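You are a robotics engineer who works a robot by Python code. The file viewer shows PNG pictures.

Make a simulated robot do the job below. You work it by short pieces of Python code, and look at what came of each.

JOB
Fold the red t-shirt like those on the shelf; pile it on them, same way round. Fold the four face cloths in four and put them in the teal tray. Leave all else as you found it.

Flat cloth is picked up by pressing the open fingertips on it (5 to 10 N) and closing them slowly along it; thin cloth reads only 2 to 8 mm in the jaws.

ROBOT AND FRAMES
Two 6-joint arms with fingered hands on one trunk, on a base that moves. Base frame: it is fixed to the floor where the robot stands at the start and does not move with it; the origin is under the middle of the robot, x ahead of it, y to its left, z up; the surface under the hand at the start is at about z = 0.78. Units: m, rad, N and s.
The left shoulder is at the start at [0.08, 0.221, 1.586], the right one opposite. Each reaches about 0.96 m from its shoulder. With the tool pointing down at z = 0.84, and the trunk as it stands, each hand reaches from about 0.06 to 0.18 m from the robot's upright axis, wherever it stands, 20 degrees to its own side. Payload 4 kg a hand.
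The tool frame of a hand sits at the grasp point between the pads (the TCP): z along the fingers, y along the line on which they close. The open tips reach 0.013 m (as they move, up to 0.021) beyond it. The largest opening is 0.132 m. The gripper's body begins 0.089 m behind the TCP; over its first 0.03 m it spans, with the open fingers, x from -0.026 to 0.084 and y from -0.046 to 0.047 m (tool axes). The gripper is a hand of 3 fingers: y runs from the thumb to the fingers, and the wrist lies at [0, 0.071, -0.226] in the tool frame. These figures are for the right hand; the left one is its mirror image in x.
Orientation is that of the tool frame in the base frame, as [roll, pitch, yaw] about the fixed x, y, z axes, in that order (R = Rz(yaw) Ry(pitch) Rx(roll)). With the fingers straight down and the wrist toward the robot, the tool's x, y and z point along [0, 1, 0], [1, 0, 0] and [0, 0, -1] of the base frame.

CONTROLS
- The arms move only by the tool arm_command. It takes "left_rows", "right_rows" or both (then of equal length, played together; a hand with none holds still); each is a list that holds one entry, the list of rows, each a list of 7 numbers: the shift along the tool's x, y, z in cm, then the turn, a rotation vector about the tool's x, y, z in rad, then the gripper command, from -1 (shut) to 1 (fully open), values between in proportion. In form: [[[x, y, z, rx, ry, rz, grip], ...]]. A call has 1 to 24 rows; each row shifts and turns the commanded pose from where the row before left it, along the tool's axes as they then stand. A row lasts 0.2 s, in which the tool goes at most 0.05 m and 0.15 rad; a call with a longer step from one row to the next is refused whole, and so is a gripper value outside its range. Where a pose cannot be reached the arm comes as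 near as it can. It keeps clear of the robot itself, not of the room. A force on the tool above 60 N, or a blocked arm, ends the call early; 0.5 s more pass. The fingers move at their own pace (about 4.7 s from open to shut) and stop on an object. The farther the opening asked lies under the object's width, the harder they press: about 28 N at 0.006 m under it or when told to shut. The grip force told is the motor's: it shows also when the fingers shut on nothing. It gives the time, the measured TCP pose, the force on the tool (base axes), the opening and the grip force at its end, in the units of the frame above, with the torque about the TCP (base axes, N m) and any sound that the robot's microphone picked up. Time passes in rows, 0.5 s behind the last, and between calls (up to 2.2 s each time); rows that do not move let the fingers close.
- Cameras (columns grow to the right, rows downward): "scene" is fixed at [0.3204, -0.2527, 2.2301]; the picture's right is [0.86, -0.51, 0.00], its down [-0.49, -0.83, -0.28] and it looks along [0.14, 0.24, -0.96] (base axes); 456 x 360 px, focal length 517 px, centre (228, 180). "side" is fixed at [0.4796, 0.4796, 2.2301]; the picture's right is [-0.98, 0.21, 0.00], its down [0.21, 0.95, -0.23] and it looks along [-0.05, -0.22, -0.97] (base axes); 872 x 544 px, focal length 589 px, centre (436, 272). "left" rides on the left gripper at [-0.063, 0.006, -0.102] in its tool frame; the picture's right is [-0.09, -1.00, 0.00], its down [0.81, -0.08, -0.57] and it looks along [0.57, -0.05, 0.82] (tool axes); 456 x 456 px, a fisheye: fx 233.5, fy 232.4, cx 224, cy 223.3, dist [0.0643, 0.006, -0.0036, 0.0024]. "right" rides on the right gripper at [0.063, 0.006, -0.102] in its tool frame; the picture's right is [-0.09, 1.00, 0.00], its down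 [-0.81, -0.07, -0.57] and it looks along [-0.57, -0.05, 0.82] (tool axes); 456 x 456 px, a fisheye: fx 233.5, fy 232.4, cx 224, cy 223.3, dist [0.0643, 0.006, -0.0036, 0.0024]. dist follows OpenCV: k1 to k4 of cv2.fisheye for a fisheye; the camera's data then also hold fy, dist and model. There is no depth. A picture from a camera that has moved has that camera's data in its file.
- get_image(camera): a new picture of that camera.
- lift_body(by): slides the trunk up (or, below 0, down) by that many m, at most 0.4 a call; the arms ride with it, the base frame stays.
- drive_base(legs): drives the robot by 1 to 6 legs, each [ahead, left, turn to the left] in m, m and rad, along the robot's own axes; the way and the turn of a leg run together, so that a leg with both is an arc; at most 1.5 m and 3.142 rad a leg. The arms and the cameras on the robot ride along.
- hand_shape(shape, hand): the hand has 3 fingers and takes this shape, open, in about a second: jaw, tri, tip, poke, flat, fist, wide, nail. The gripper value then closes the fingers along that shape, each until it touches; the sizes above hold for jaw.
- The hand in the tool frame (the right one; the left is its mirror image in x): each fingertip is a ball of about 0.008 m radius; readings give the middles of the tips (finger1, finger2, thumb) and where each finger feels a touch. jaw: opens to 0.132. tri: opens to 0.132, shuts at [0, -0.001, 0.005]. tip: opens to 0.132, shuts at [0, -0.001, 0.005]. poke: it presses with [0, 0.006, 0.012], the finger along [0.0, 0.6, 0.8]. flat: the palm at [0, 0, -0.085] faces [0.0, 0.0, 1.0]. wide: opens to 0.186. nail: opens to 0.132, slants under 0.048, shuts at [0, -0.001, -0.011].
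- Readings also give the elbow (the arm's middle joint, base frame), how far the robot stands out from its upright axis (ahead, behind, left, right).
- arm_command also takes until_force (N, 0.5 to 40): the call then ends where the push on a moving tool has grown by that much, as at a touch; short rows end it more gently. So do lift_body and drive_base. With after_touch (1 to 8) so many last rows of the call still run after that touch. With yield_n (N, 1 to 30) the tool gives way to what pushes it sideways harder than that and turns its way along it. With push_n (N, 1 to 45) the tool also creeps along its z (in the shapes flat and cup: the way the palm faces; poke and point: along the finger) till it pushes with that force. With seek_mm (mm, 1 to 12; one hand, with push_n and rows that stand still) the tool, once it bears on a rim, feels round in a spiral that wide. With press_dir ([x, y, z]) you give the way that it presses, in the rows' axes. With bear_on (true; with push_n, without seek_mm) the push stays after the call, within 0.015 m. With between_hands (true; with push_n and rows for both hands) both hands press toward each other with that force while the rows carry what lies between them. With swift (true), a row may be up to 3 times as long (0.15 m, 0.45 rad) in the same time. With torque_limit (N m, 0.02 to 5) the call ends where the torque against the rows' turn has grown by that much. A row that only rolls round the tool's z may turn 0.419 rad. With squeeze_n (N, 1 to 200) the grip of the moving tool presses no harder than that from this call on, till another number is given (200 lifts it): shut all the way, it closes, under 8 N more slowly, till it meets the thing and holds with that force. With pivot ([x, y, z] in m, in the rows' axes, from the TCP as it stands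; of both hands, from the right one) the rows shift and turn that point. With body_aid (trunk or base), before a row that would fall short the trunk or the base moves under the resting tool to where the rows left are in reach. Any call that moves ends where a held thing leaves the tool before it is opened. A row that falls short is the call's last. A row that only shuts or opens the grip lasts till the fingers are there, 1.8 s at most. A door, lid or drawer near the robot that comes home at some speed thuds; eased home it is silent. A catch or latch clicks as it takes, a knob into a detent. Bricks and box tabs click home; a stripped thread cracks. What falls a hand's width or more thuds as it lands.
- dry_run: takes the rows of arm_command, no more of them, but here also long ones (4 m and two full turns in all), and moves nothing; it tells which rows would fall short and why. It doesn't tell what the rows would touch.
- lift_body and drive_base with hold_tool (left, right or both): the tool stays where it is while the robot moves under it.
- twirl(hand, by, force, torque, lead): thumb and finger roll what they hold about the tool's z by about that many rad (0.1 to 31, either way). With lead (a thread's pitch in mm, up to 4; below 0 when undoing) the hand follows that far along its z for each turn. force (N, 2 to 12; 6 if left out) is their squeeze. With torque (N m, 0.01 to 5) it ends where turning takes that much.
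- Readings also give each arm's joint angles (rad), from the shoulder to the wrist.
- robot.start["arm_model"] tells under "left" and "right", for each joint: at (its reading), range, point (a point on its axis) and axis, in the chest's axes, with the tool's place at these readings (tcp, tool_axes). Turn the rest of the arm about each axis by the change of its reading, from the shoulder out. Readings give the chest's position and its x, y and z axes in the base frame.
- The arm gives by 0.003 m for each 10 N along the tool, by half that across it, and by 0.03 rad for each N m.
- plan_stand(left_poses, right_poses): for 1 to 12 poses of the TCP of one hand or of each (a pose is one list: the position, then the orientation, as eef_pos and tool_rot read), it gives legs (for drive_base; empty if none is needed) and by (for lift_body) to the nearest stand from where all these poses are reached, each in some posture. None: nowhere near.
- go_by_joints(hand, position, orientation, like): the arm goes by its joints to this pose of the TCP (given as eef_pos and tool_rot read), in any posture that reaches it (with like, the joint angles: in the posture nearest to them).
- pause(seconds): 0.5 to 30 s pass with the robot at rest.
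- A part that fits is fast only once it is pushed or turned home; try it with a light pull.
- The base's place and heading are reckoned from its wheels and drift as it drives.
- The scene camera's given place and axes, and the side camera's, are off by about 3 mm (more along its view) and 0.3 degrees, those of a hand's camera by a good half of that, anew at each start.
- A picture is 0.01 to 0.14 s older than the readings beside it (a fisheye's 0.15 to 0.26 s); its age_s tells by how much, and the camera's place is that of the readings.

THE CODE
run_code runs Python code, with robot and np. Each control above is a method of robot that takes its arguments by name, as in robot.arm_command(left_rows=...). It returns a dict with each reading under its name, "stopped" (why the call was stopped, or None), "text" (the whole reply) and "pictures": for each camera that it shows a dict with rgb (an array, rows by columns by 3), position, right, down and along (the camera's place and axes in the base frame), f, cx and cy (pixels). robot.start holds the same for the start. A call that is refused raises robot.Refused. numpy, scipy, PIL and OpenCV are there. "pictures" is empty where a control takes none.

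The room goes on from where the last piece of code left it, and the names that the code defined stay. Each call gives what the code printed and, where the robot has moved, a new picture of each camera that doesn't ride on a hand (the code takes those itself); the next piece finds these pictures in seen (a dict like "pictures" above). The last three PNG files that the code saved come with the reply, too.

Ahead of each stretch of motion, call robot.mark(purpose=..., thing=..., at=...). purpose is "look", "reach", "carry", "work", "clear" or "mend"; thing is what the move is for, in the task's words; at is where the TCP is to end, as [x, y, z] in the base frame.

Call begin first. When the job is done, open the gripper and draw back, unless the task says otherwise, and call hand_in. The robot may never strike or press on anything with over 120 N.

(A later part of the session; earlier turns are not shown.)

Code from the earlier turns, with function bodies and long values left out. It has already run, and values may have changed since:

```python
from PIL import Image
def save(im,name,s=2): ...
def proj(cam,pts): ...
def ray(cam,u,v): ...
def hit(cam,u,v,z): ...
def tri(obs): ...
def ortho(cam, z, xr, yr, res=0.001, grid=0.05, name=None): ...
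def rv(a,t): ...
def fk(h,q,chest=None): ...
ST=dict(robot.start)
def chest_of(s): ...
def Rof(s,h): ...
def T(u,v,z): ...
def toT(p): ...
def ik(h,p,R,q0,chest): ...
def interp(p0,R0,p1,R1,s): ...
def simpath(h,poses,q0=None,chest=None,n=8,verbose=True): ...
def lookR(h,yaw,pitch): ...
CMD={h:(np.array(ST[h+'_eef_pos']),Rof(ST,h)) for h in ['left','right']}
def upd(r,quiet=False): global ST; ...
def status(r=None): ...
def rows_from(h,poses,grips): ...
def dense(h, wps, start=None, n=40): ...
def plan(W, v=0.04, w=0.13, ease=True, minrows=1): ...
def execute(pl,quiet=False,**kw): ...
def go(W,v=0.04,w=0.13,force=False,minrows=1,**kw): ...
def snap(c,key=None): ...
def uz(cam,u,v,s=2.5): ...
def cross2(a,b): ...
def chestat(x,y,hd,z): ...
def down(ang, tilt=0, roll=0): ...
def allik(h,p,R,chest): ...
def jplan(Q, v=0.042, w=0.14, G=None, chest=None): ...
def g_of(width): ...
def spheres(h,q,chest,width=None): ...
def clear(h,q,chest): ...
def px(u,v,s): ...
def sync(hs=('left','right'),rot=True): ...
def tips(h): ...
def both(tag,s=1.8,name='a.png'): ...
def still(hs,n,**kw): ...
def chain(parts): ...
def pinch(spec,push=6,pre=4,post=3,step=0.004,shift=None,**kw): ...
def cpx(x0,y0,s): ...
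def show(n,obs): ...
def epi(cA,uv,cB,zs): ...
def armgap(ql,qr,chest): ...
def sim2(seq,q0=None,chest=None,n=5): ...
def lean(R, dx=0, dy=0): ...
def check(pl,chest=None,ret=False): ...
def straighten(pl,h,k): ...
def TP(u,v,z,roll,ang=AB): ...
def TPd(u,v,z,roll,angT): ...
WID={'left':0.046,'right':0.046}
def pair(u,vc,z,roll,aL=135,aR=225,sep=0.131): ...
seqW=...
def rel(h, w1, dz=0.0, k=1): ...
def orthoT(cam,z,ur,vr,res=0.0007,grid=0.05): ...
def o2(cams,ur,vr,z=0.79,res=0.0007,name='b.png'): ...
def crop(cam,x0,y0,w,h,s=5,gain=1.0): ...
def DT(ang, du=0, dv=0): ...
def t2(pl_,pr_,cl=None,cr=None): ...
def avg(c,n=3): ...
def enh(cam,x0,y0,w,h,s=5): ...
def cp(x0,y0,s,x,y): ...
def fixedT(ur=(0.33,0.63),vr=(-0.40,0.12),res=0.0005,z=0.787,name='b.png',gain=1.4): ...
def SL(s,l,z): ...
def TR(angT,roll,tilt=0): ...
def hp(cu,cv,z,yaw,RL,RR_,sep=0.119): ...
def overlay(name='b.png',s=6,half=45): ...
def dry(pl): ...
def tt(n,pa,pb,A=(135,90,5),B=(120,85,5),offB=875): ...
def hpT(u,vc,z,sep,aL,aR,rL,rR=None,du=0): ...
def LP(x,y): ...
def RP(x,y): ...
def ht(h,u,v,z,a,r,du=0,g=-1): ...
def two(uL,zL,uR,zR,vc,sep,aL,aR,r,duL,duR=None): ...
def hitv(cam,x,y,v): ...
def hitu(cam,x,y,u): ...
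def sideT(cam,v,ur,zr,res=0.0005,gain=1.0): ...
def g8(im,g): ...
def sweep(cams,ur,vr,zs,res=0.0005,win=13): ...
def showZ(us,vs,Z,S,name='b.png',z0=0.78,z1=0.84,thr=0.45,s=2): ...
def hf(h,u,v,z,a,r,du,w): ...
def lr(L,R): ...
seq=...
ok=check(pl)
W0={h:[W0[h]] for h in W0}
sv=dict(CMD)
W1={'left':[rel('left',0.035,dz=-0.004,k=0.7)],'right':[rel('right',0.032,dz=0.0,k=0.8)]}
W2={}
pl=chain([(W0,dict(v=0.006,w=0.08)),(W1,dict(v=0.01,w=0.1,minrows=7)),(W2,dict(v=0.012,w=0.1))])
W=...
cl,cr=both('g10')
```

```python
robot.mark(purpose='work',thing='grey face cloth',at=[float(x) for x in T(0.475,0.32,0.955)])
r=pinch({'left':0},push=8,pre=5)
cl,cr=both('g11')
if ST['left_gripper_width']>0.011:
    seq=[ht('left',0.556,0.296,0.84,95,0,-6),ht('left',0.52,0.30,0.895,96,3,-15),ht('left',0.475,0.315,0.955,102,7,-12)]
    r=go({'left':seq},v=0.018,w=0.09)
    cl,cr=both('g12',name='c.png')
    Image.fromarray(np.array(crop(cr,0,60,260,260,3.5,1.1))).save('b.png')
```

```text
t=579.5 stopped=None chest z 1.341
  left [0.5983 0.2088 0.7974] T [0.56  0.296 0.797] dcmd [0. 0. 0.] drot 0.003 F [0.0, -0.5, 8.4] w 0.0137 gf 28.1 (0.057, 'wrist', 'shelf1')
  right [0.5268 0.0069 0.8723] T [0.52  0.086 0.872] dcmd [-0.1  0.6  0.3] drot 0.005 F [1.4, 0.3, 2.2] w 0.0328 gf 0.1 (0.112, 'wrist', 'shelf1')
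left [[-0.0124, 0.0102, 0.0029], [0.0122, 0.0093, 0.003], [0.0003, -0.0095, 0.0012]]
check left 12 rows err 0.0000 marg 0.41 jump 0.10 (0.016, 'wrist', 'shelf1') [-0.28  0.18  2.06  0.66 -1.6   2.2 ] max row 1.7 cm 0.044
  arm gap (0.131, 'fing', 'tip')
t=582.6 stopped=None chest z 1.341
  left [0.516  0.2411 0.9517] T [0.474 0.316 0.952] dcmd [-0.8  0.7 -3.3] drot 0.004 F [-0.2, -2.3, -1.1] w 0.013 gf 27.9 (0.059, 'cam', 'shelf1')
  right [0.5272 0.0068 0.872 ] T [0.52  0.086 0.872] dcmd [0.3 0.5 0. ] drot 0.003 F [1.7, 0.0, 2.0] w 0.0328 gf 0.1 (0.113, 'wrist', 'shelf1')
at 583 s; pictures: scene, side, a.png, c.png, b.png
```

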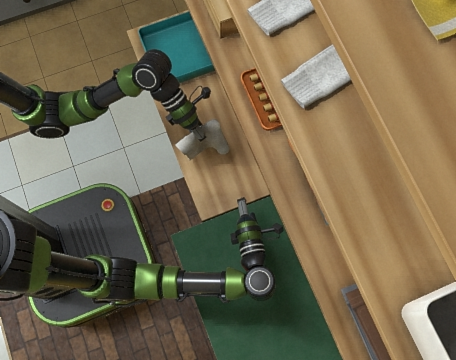

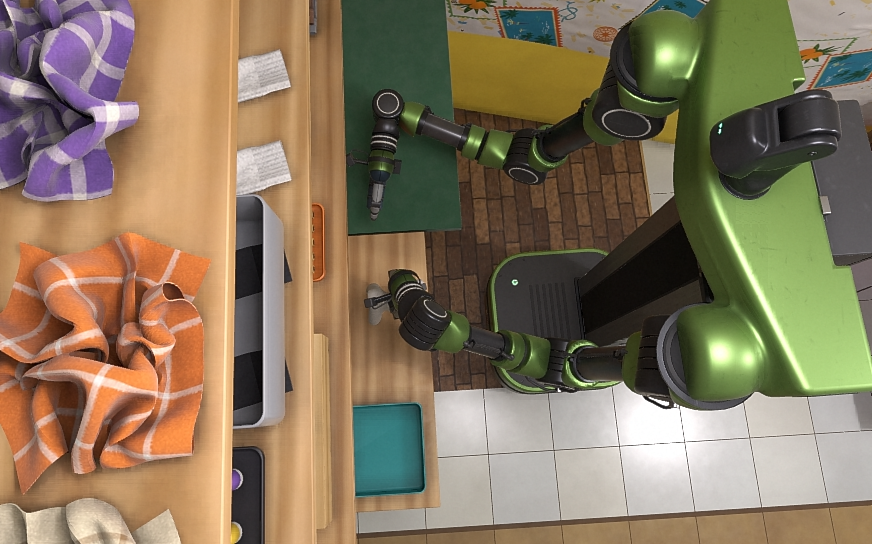

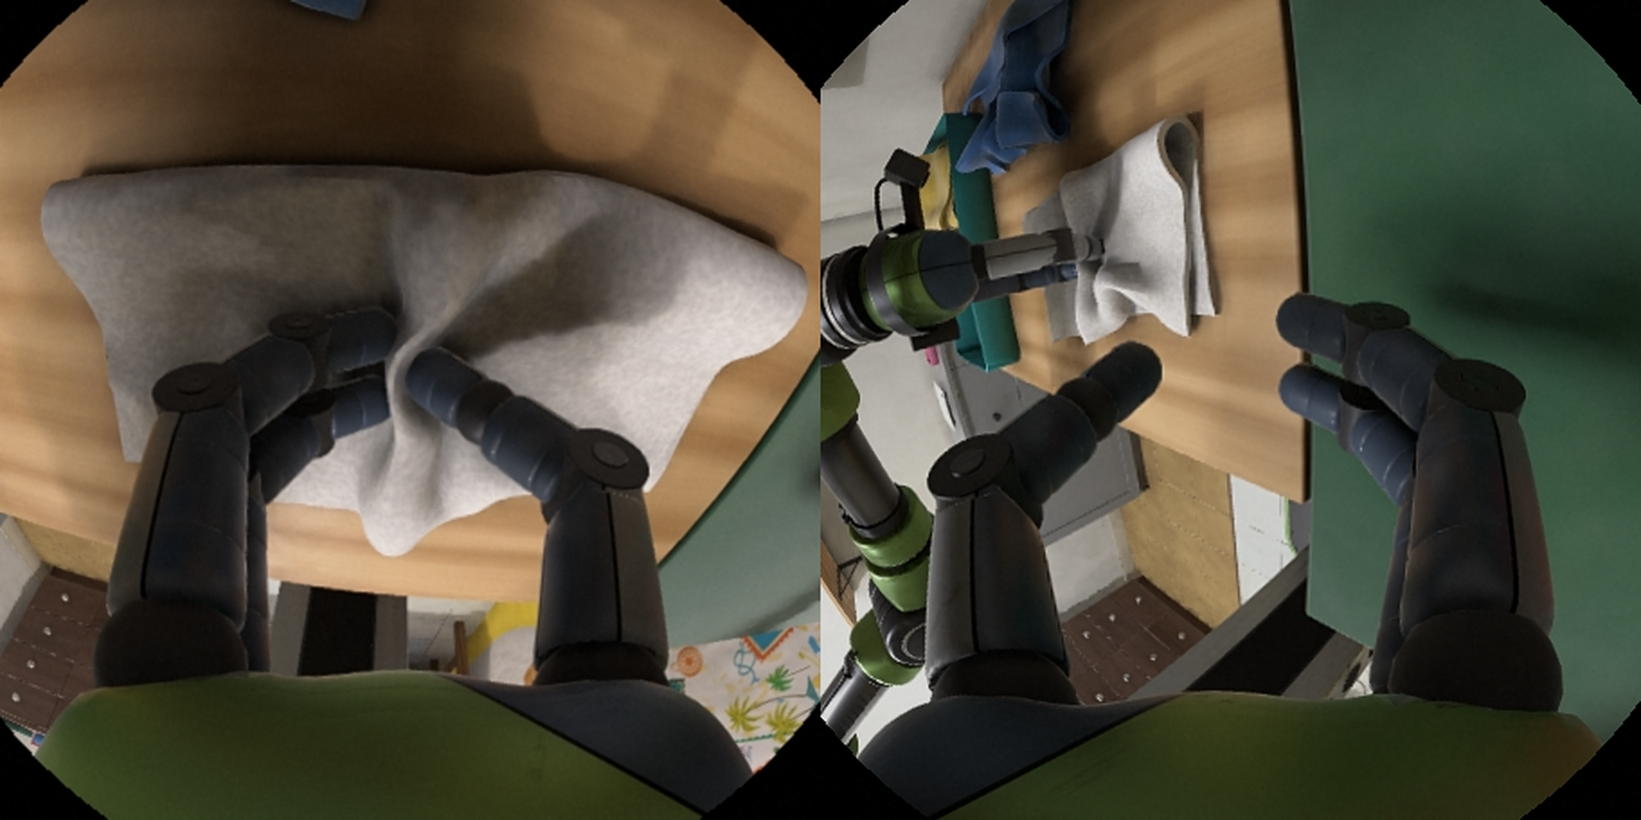

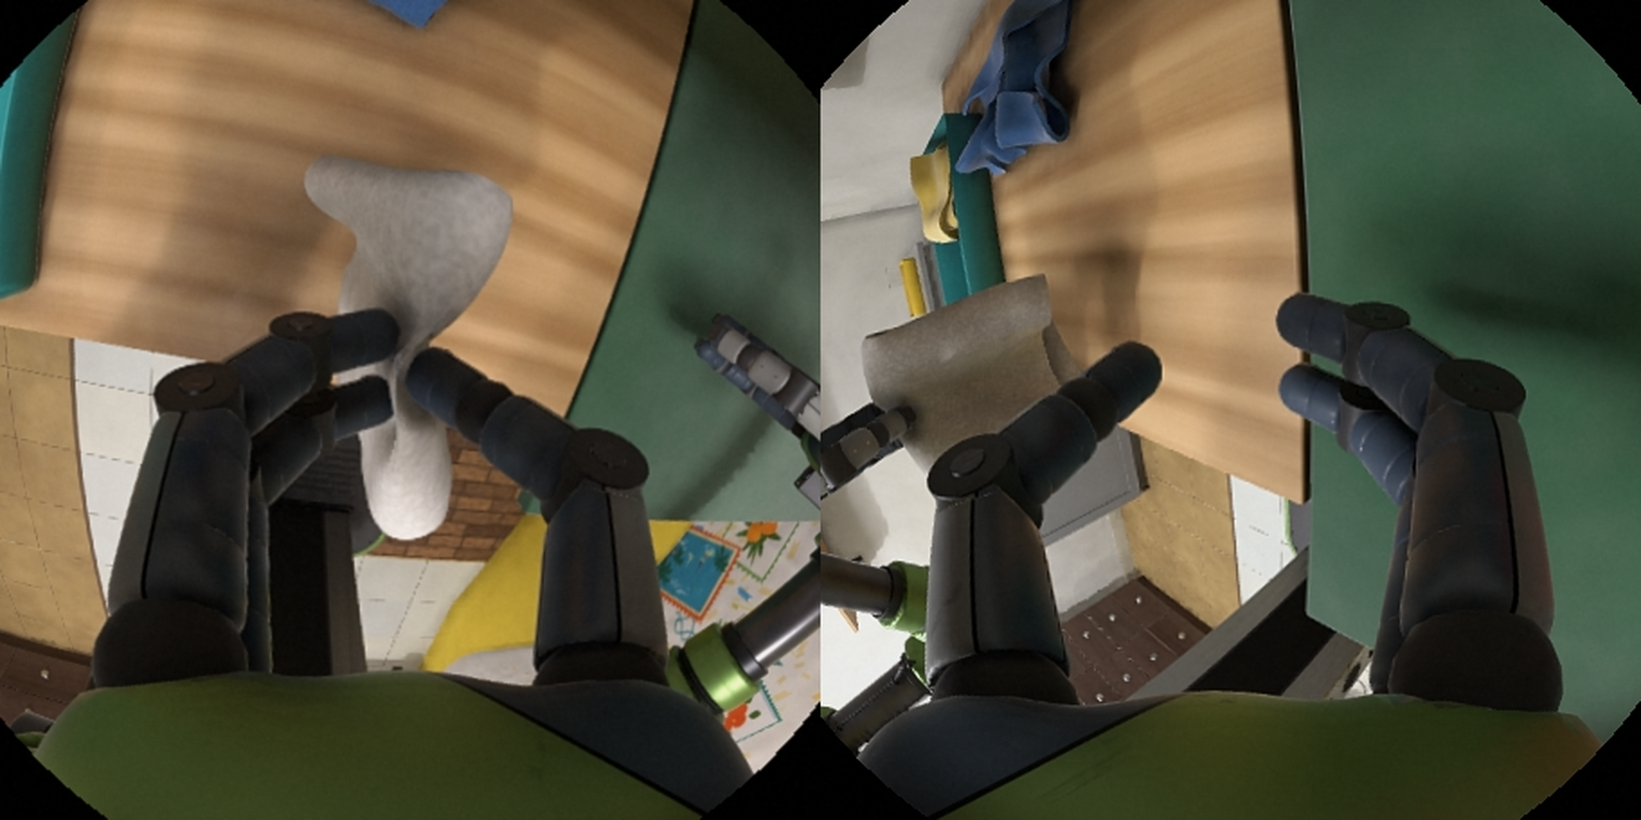

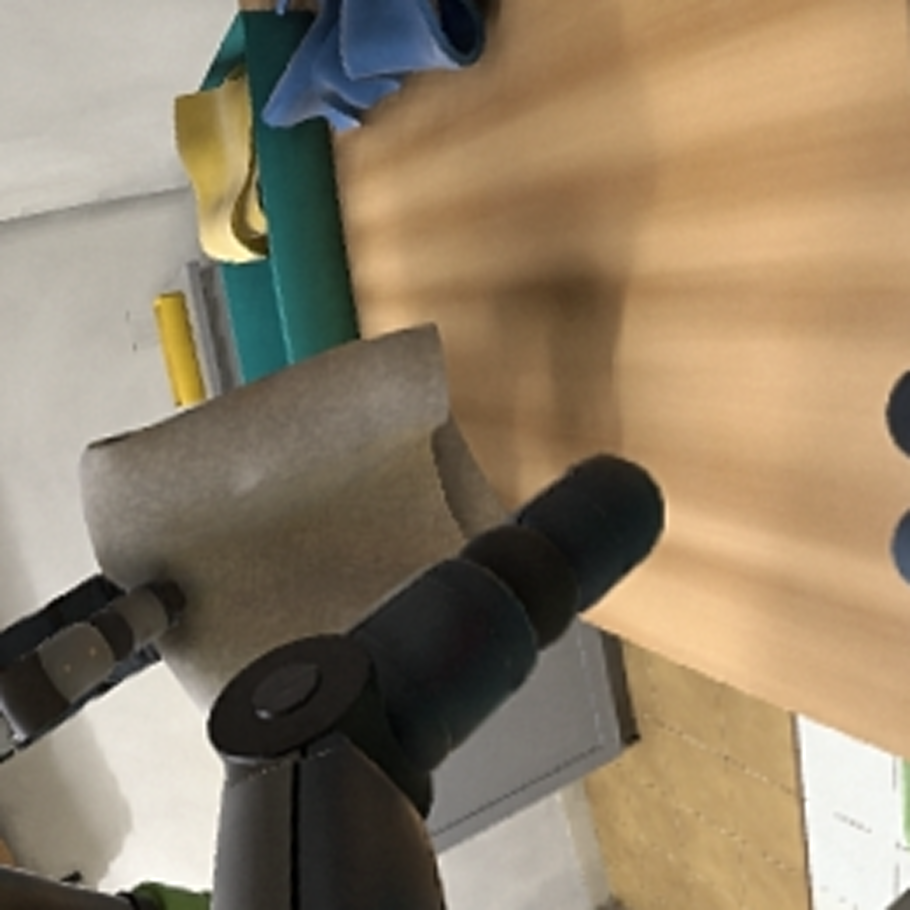

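```python
v0=0.643
robot.mark(purpose='carry',thing='grey face cloth',at=[float(x) for x in T(0.478,v0,0.852)])
seq=[ht('left',0.47,0.42,0.98,130,22,-4),ht('left',0.50,0.56,0.985,168,36,0),ht('left',0.555,v0,0.965,180,40,0)]
pl=plan({'left':seq},v=0.03,w=0.12); ok=check(pl)
if ok and dry(pl): r=execute(pl)
cl,cr=both('g13'); ca=avg('right',5)
Image.fromarray(np.hstack([sideT(ca,0.585,(0.42,0.72),(0.78,1.02),0.0004,1.3),sideT(ca,0.70,(0.42,0.72),(0.78,1.02),0.0004,1.3)])).save('c.png')
```

```text
check left 15 rows err 0.0000 marg 0.28 jump 0.08 (0.055, 'cam', 'shelf1') [ 0.36 -0.01  2.07  0.56 -0.76  2.65] max row 2.9 cm 0.117
  arm gap (0.191, 'fing', 'fing')
dry: ['every row is in reach']
t=586.8 stopped=None chest z 1.341
  left [0.6441 0.5531 0.9613] T [0.554 0.643 0.961] dcmd [-0.8  0.3 -3.7] drot 0.006 F [-0.7, -4.1, -2.0] w 0.0122 gf 28.1 (0.076, 'palm', 'shelf1')
  right [0.5271 0.0073 0.8721] T [0.52  0.086 0.872] dcmd [0.2 1.  0.1] drot 0.003 F [1.4, 0.2, 2.0] w 0.0328 gf 0.1 (0.113, 'wrist', 'shelf1')
at 587 s; pictures: scene, side, a.png, c.png
```

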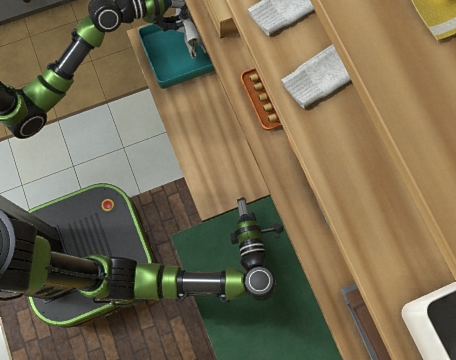

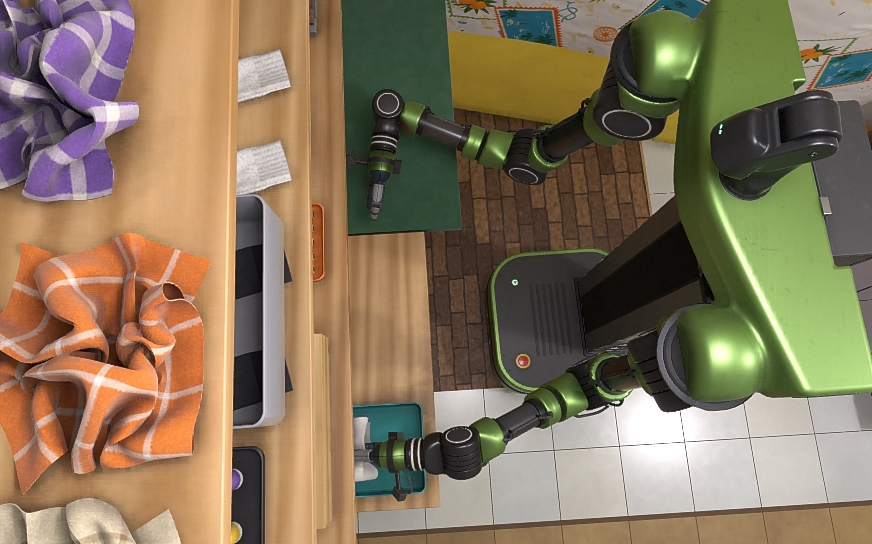

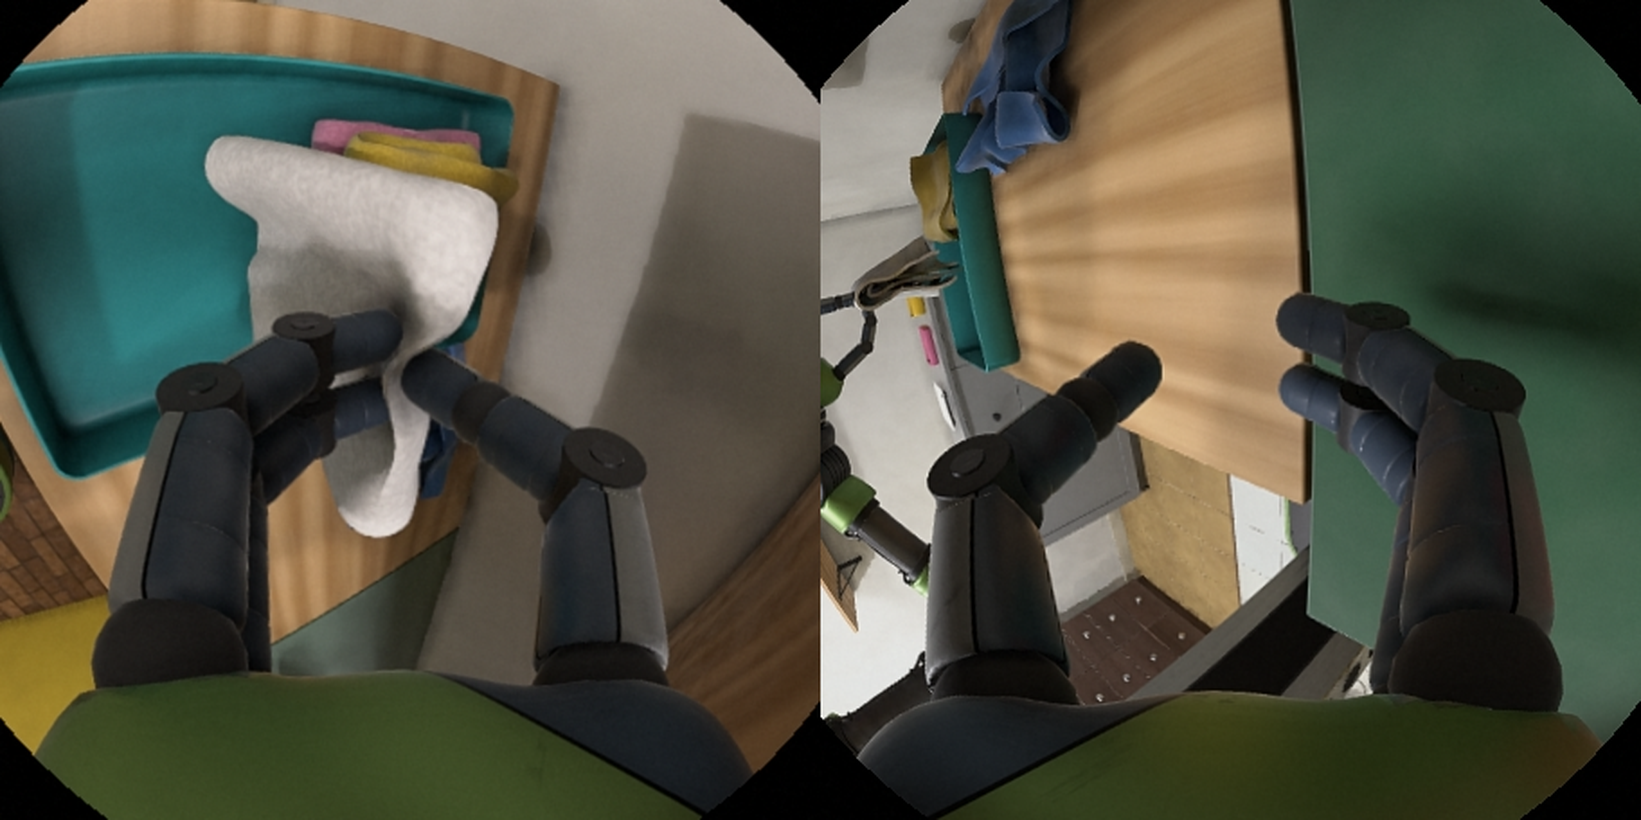

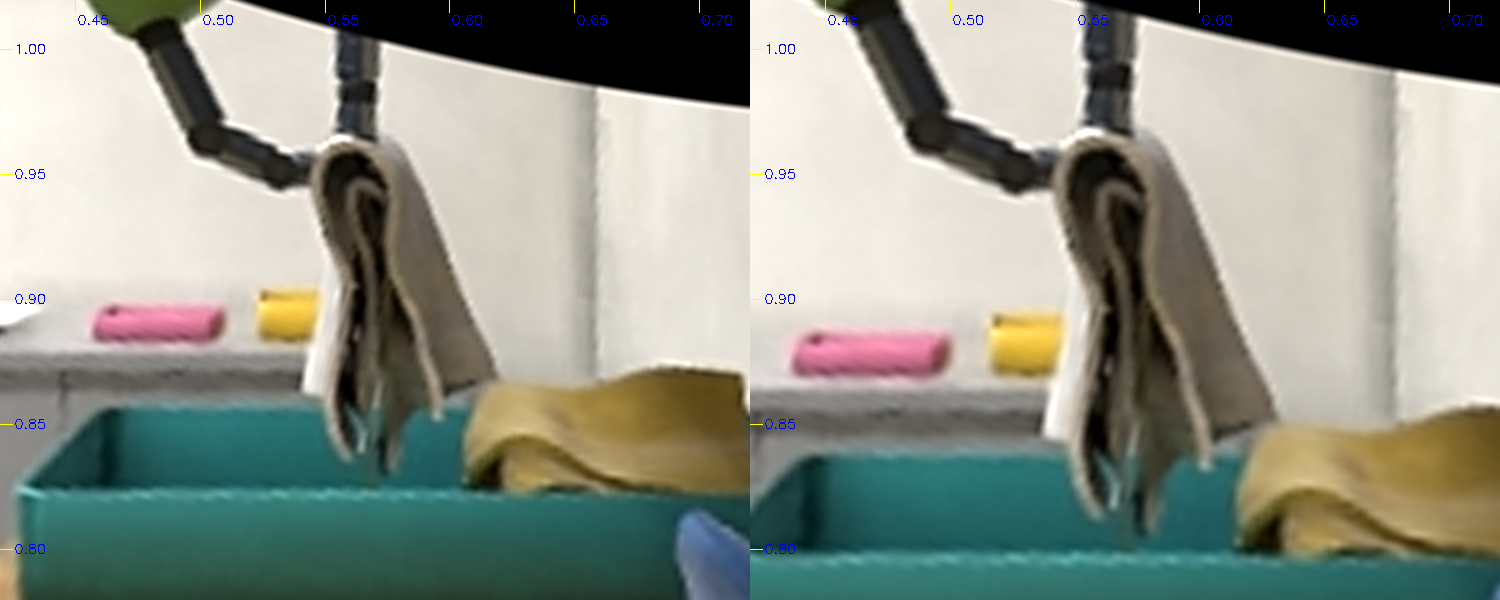

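```python
dz=0.0035
seq=[ht('left',0.537,v0,0.947+dz,180,40,0),ht('left',0.540,v0,0.930+dz,180,40,0),ht('left',0.568,v0,0.926+dz,180,42,0),ht('left',0.560,v0,0.914+dz,180,43,0),ht('left',0.535,v0,0.896+dz,180,44,0),ht('left',0.505,v0,0.874+dz,180,44,0),ht('left',0.482,v0,0.854+dz,180,42,0)]
pl=plan({'left':seq},v=0.013,w=0.1); ok=check(pl)
if ok and dry(pl): r=execute(pl)
cl,cr=both('g14'); ca=avg('right',5)
Image.fromarray(np.hstack([sideT(ca,0.585,(0.40,0.70),(0.78,0.98),0.0004,1.3),orthoT(cl,0.81,(0.42,0.62),(0.52,0.76),0.0004)[:500]])).save('c.png')
fixedT((0.40,0.62),(0.48,0.78),res=0.0005,z=0.81,name='b.png',gain=1.2)
```

```text
check left 15 rows err 0.0000 marg 0.37 jump 0.07 (0.015, 'fing', 'trayN') [ 0.46 -0.27  1.97  1.06 -0.55  2.08] max row 1.3 cm 0.016
  arm gap (0.272, 'upper', 'upper')
dry: ['every row is in reach']
t=590.9 stopped=None chest z 1.341
  left [0.5715 0.5637 0.8538] T [0.481 0.643 0.854] dcmd [-1.2  0.  -3.7] drot 0.005 F [-0.6, -4.0, -1.5] w 0.0122 gf 28.3 (0.011, 'fing', 'trayN')
  right [0.5271 0.0072 0.8722] T [0.52  0.086 0.872] dcmd [0.2 0.9 0.2] drot 0.003 F [1.8, 0.1, 2.1] w 0.0328 gf 0.1 (0.112, 'wrist', 'shelf1')
at 591 s; pictures: scene, side, a.png, c.png, b.png
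```

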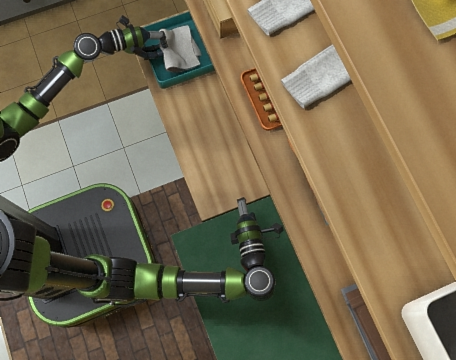

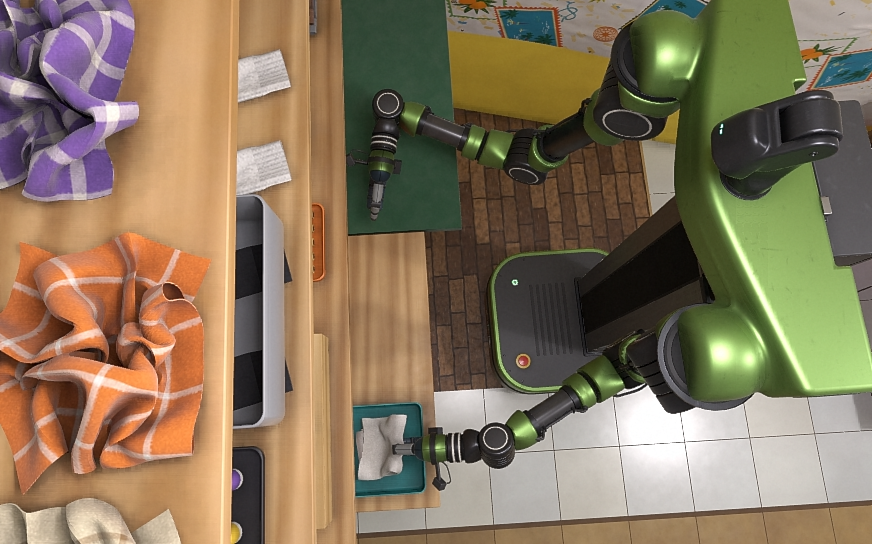

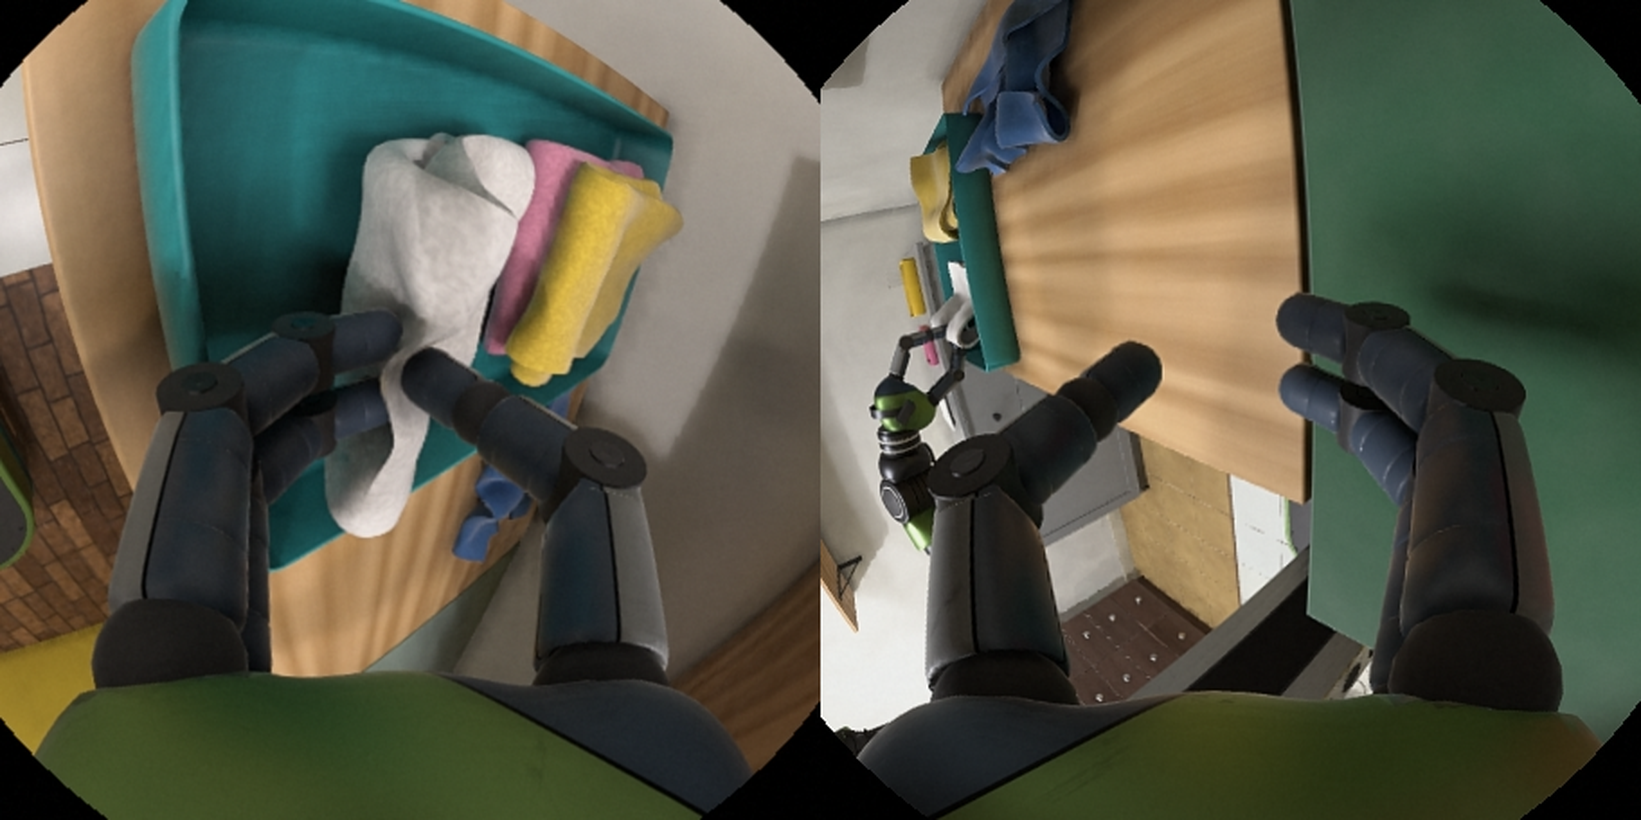

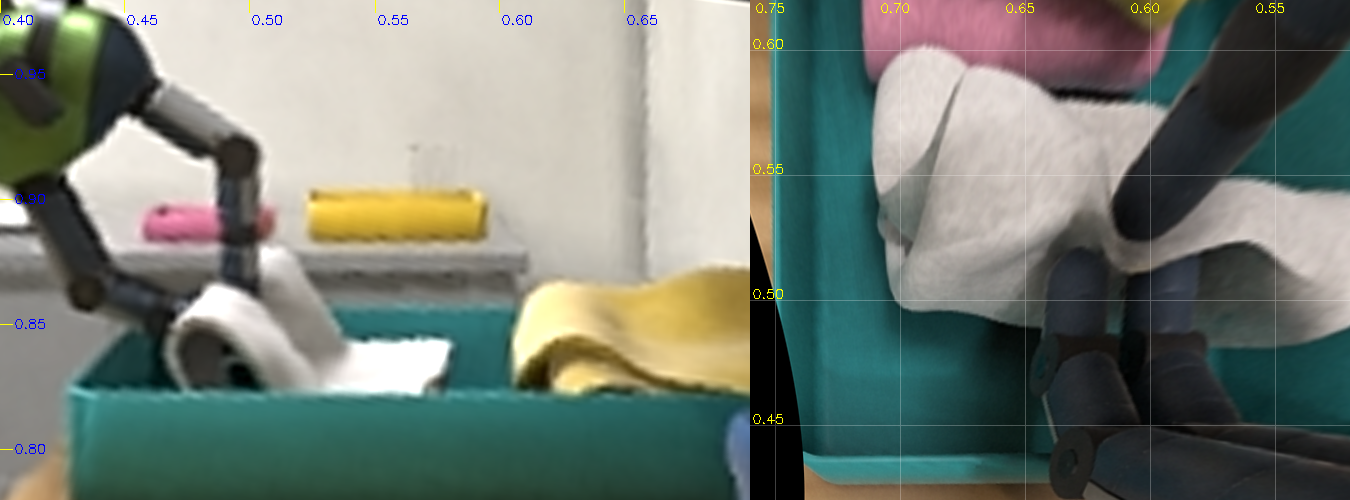

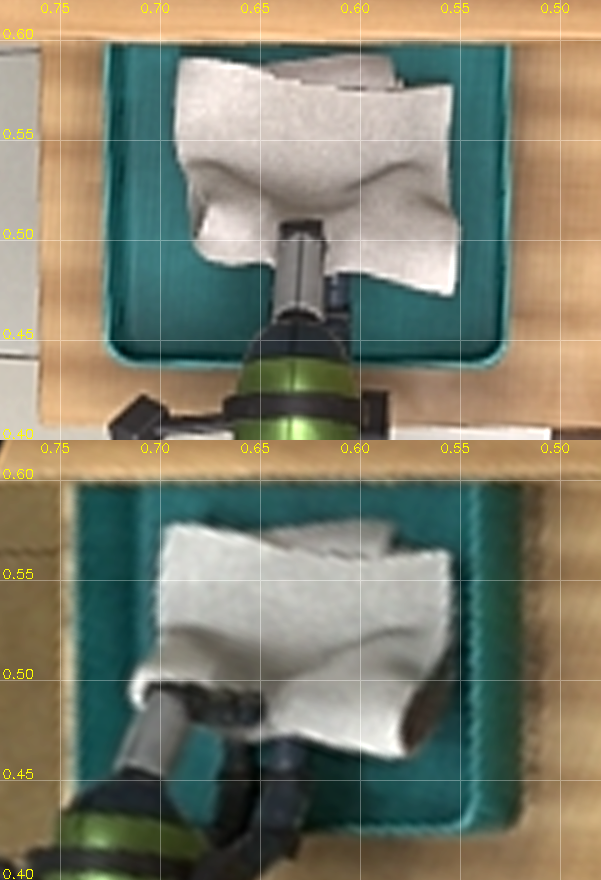

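```python
W0={'left':[ht('left',0.472,v0+0.002,0.852+dz,180,42,0)]}
sv=dict(CMD); CMD['left']=W0['left'][0][:2]
W1={'left':[rel('left',0.042,dz=0.001,k=-0.9)]}; CMD.update(sv)
p1,R1,g1=W1['left'][0]; WID['left']=0.045
W2={'left':[(p1+T(-0.02,0,0.003),R1,g_of(0.045)),(p1+T(-0.04,0,0.014),R1,g_of(0.045)),ht('left',0.47,v0-0.02,0.925,172,34,0,g_of(0.045))]}
pl=chain([(W0,dict(v=0.006,w=0.1)),(W1,dict(v=0.01,w=0.1,minrows=7)),(W2,dict(v=0.014,w=0.1))])
robot.mark(purpose='clear',thing='grey face cloth',at=[float(x) for x in W2['left'][-1][0]])
if check(pl): r=execute(pl)
cl,cr=both('g15'); ca=avg('right',5)
Image.fromarray(np.hstack([sideT(ca,0.585,(0.40,0.70),(0.78,0.98),0.0004,1.3),orthoT(cl,0.81,(0.42,0.62),(0.52,0.76),0.0004)[:500]])).save('c.png')
fixedT((0.40,0.62),(0.48,0.78),res=0.0005,z=0.81,name='b.png',gain=1.2)
```

```text
check left 19 rows err 0.0000 marg 0.38 jump 0.09 (-0.005, 'tip', 'trayN') [ 0.46 -0.19  2.19  0.77 -0.93  2.42] max row 1.3 cm 0.043
  arm gap (0.272, 'upper', 'upper')
at 591 s; pictures: a.png, c.png, b.png
```

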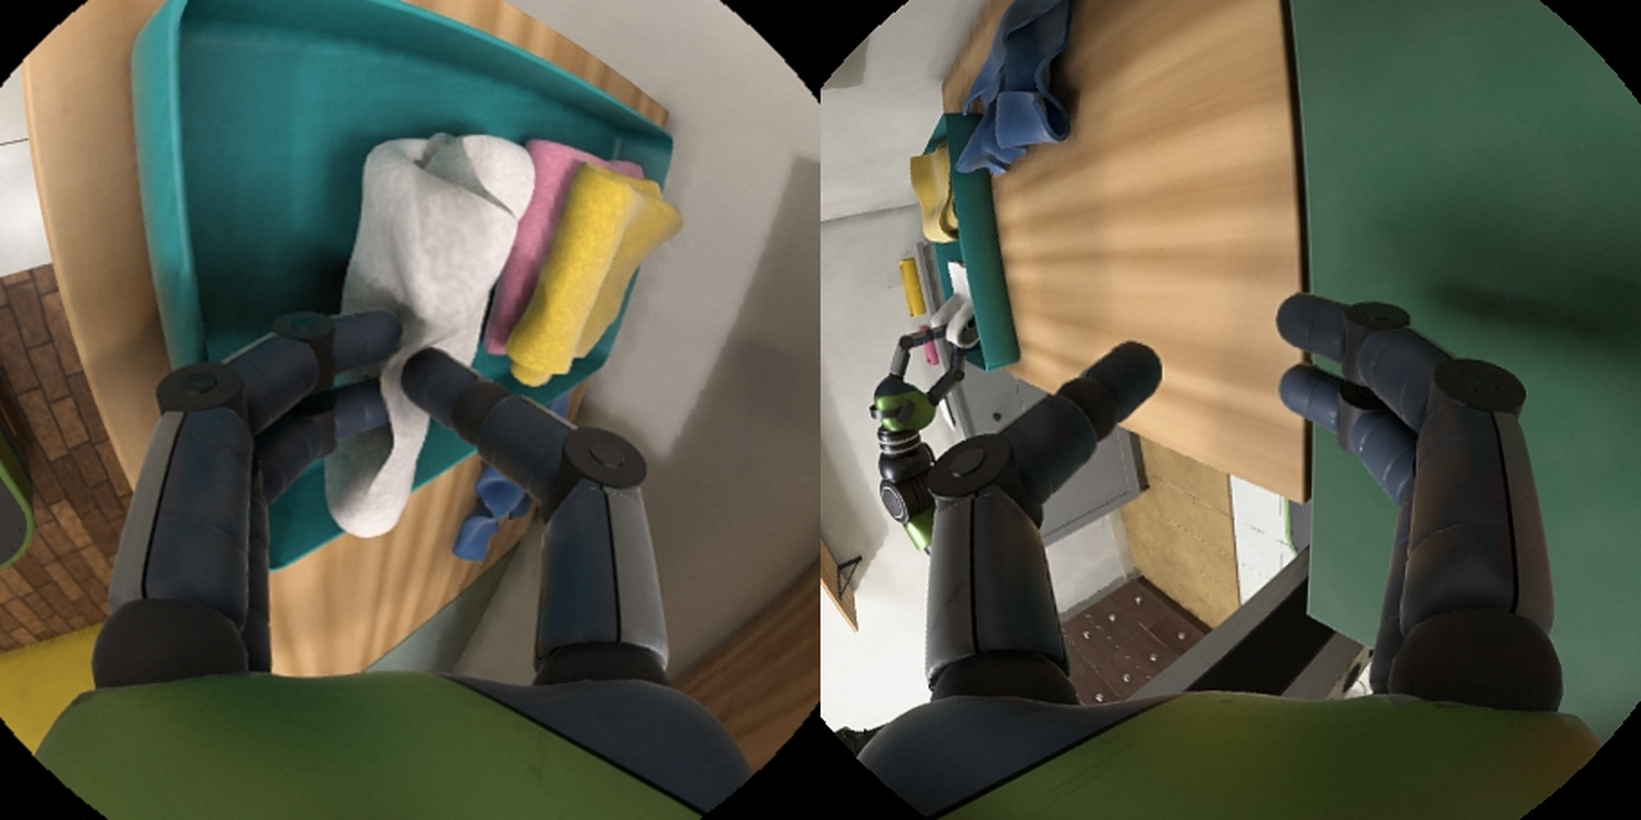

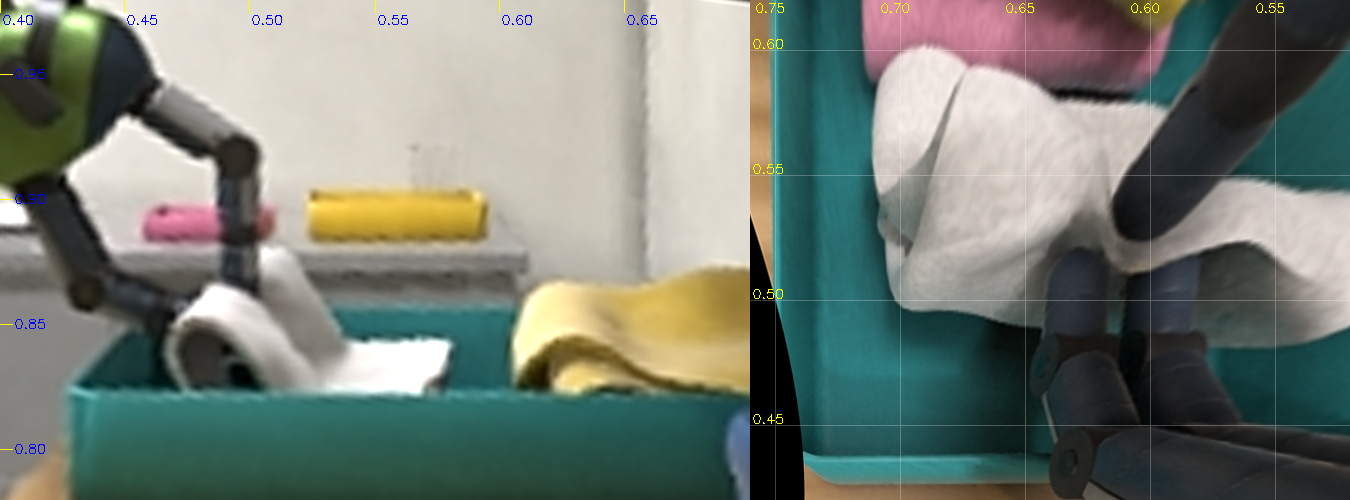

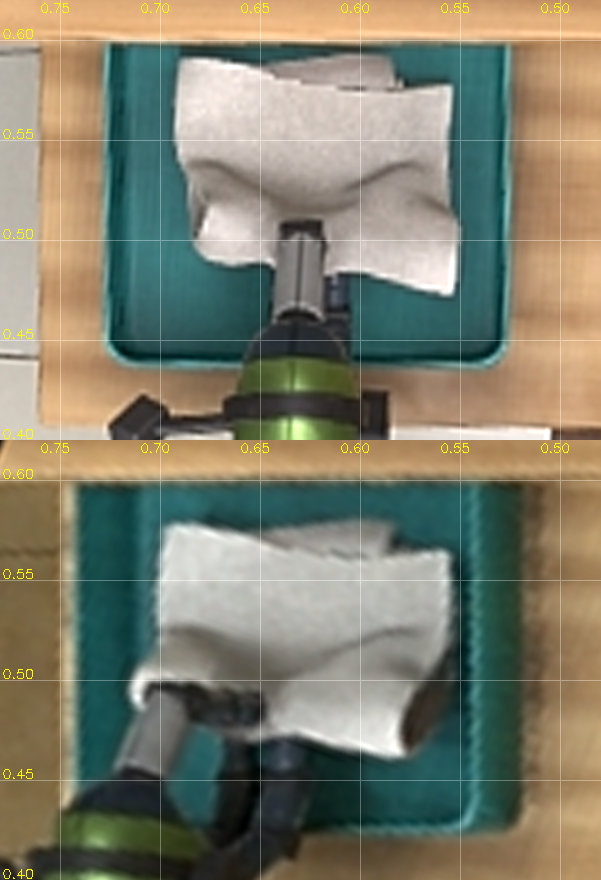

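```python
W0={'left':[ht('left',0.473,v0+0.002,0.854+dz,180,42,0)]}
sv=dict(CMD); CMD['left']=W0['left'][0][:2]
W1={'left':[rel('left',0.042,dz=0.002,k=-0.9)]}; CMD.update(sv)
p1,R1,g1=W1['left'][0]; WID['left']=0.045
W2={'left':[(p1+T(-0.018,0,0.012),R1,g_of(0.045)),(p1+T(-0.038,0,0.024),R1,g_of(0.045)),ht('left',0.465,v0-0.02,0.93,172,34,0,g_of(0.045))]}
pl=chain([(W0,dict(v=0.006,w=0.1)),(W1,dict(v=0.01,w=0.1,minrows=7)),(W2,dict(v=0.014,w=0.1))])
robot.mark(purpose='clear',thing='grey face cloth',at=[float(x) for x in W2['left'][-1][0]])
if check(pl):
    r=execute(pl)
    cl,cr=both('g15'); ca=avg('right',5)
    Image.fromarray(np.hstack([sideT(ca,0.585,(0.40,0.70),(0.78,0.98),0.0004,1.3),orthoT(cl,0.81,(0.42,0.62),(0.52,0.76),0.0004)[:500]])).save('c.png')
    fixedT((0.40,0.62),(0.48,0.78),res=0.0005,z=0.81,name='b.png',gain=1.2)
```

```text
check left 18 rows err 0.0000 marg 0.35 jump 0.10 (-0.004, 'tip', 'trayN') [ 0.47 -0.2   2.21  0.77 -0.94  2.43] max row 1.3 cm 0.055
  arm gap (0.272, 'upper', 'upper')
at 591 s; pictures: none, as the robot has not moved
```

```python
for (p,R),g in zip(*pl['left']):
    w=max(0.012,(g+1)/2*0.132); f=toT(p+R@np.array([0,w/2+(0.004 if w<0.015 else 0.008),0.004]))-[0,0,dz]
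    d=np.hypot(max(0,0.43-f[0],f[0]-0.441),max(0,f[2]-0.832))-0.008
    print(np.round(f,3),'gap %.3f'%d)
```

```text
[0.475 0.644 0.844] gap 0.028
[0.47  0.644 0.844] gap 0.024
[0.468 0.645 0.844] gap 0.022
[0.47  0.645 0.846] gap 0.024
[0.471 0.645 0.847] gap 0.026
[0.467 0.645 0.844] gap 0.021
[0.467 0.645 0.844] gap 0.020
[0.466 0.645 0.843] gap 0.019
[0.465 0.645 0.843] gap 0.018
[0.464 0.645 0.843] gap 0.017
[0.458 0.645 0.846] gap 0.014
[0.447 0.645 0.853] gap 0.013
[0.435 0.645 0.86 ] gap 0.020
[0.425 0.644 0.867] gap 0.027
[0.43  0.639 0.878] gap 0.038
[0.435 0.634 0.889] gap 0.049
[0.44  0.629 0.9  ] gap 0.060
[0.442 0.626 0.906] gap 0.066
at 591 s; pictures: none, as the robot has not moved
```

```python
r=execute(pl)
cl,cr=both('g15'); ca=avg('right',5)
Image.fromarray(np.hstack([sideT(ca,0.585,(0.40,0.70),(0.78,0.98),0.0004,1.3),orthoT(cl,0.81,(0.42,0.62),(0.52,0.76),0.0004)[:500]])).save('c.png')
fixedT((0.40,0.62),(0.48,0.78),res=0.0005,z=0.81,name='b.png',gain=1.2)
```

```text
t=594.9 stopped=None chest z 1.341
  left [0.5517 0.5461 0.9258] T [0.464 0.622 0.926] dcmd [-1.2 -0.4 -4.2] drot 0.001 F [-0.7, -2.6, -2.1] w 0.0443 gf 0.0 (0.058, 'tip', 'trayN')
  right [0.5272 0.0073 0.8721] T [0.52  0.086 0.872] dcmd [0.3 1.  0.1] drot 0.003 F [1.6, 0.8, 2.1] w 0.0328 gf 0.1 (0.113, 'wrist', 'shelf1')
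at 595 s; pictures: scene, side, a.png, c.png, b.png
```

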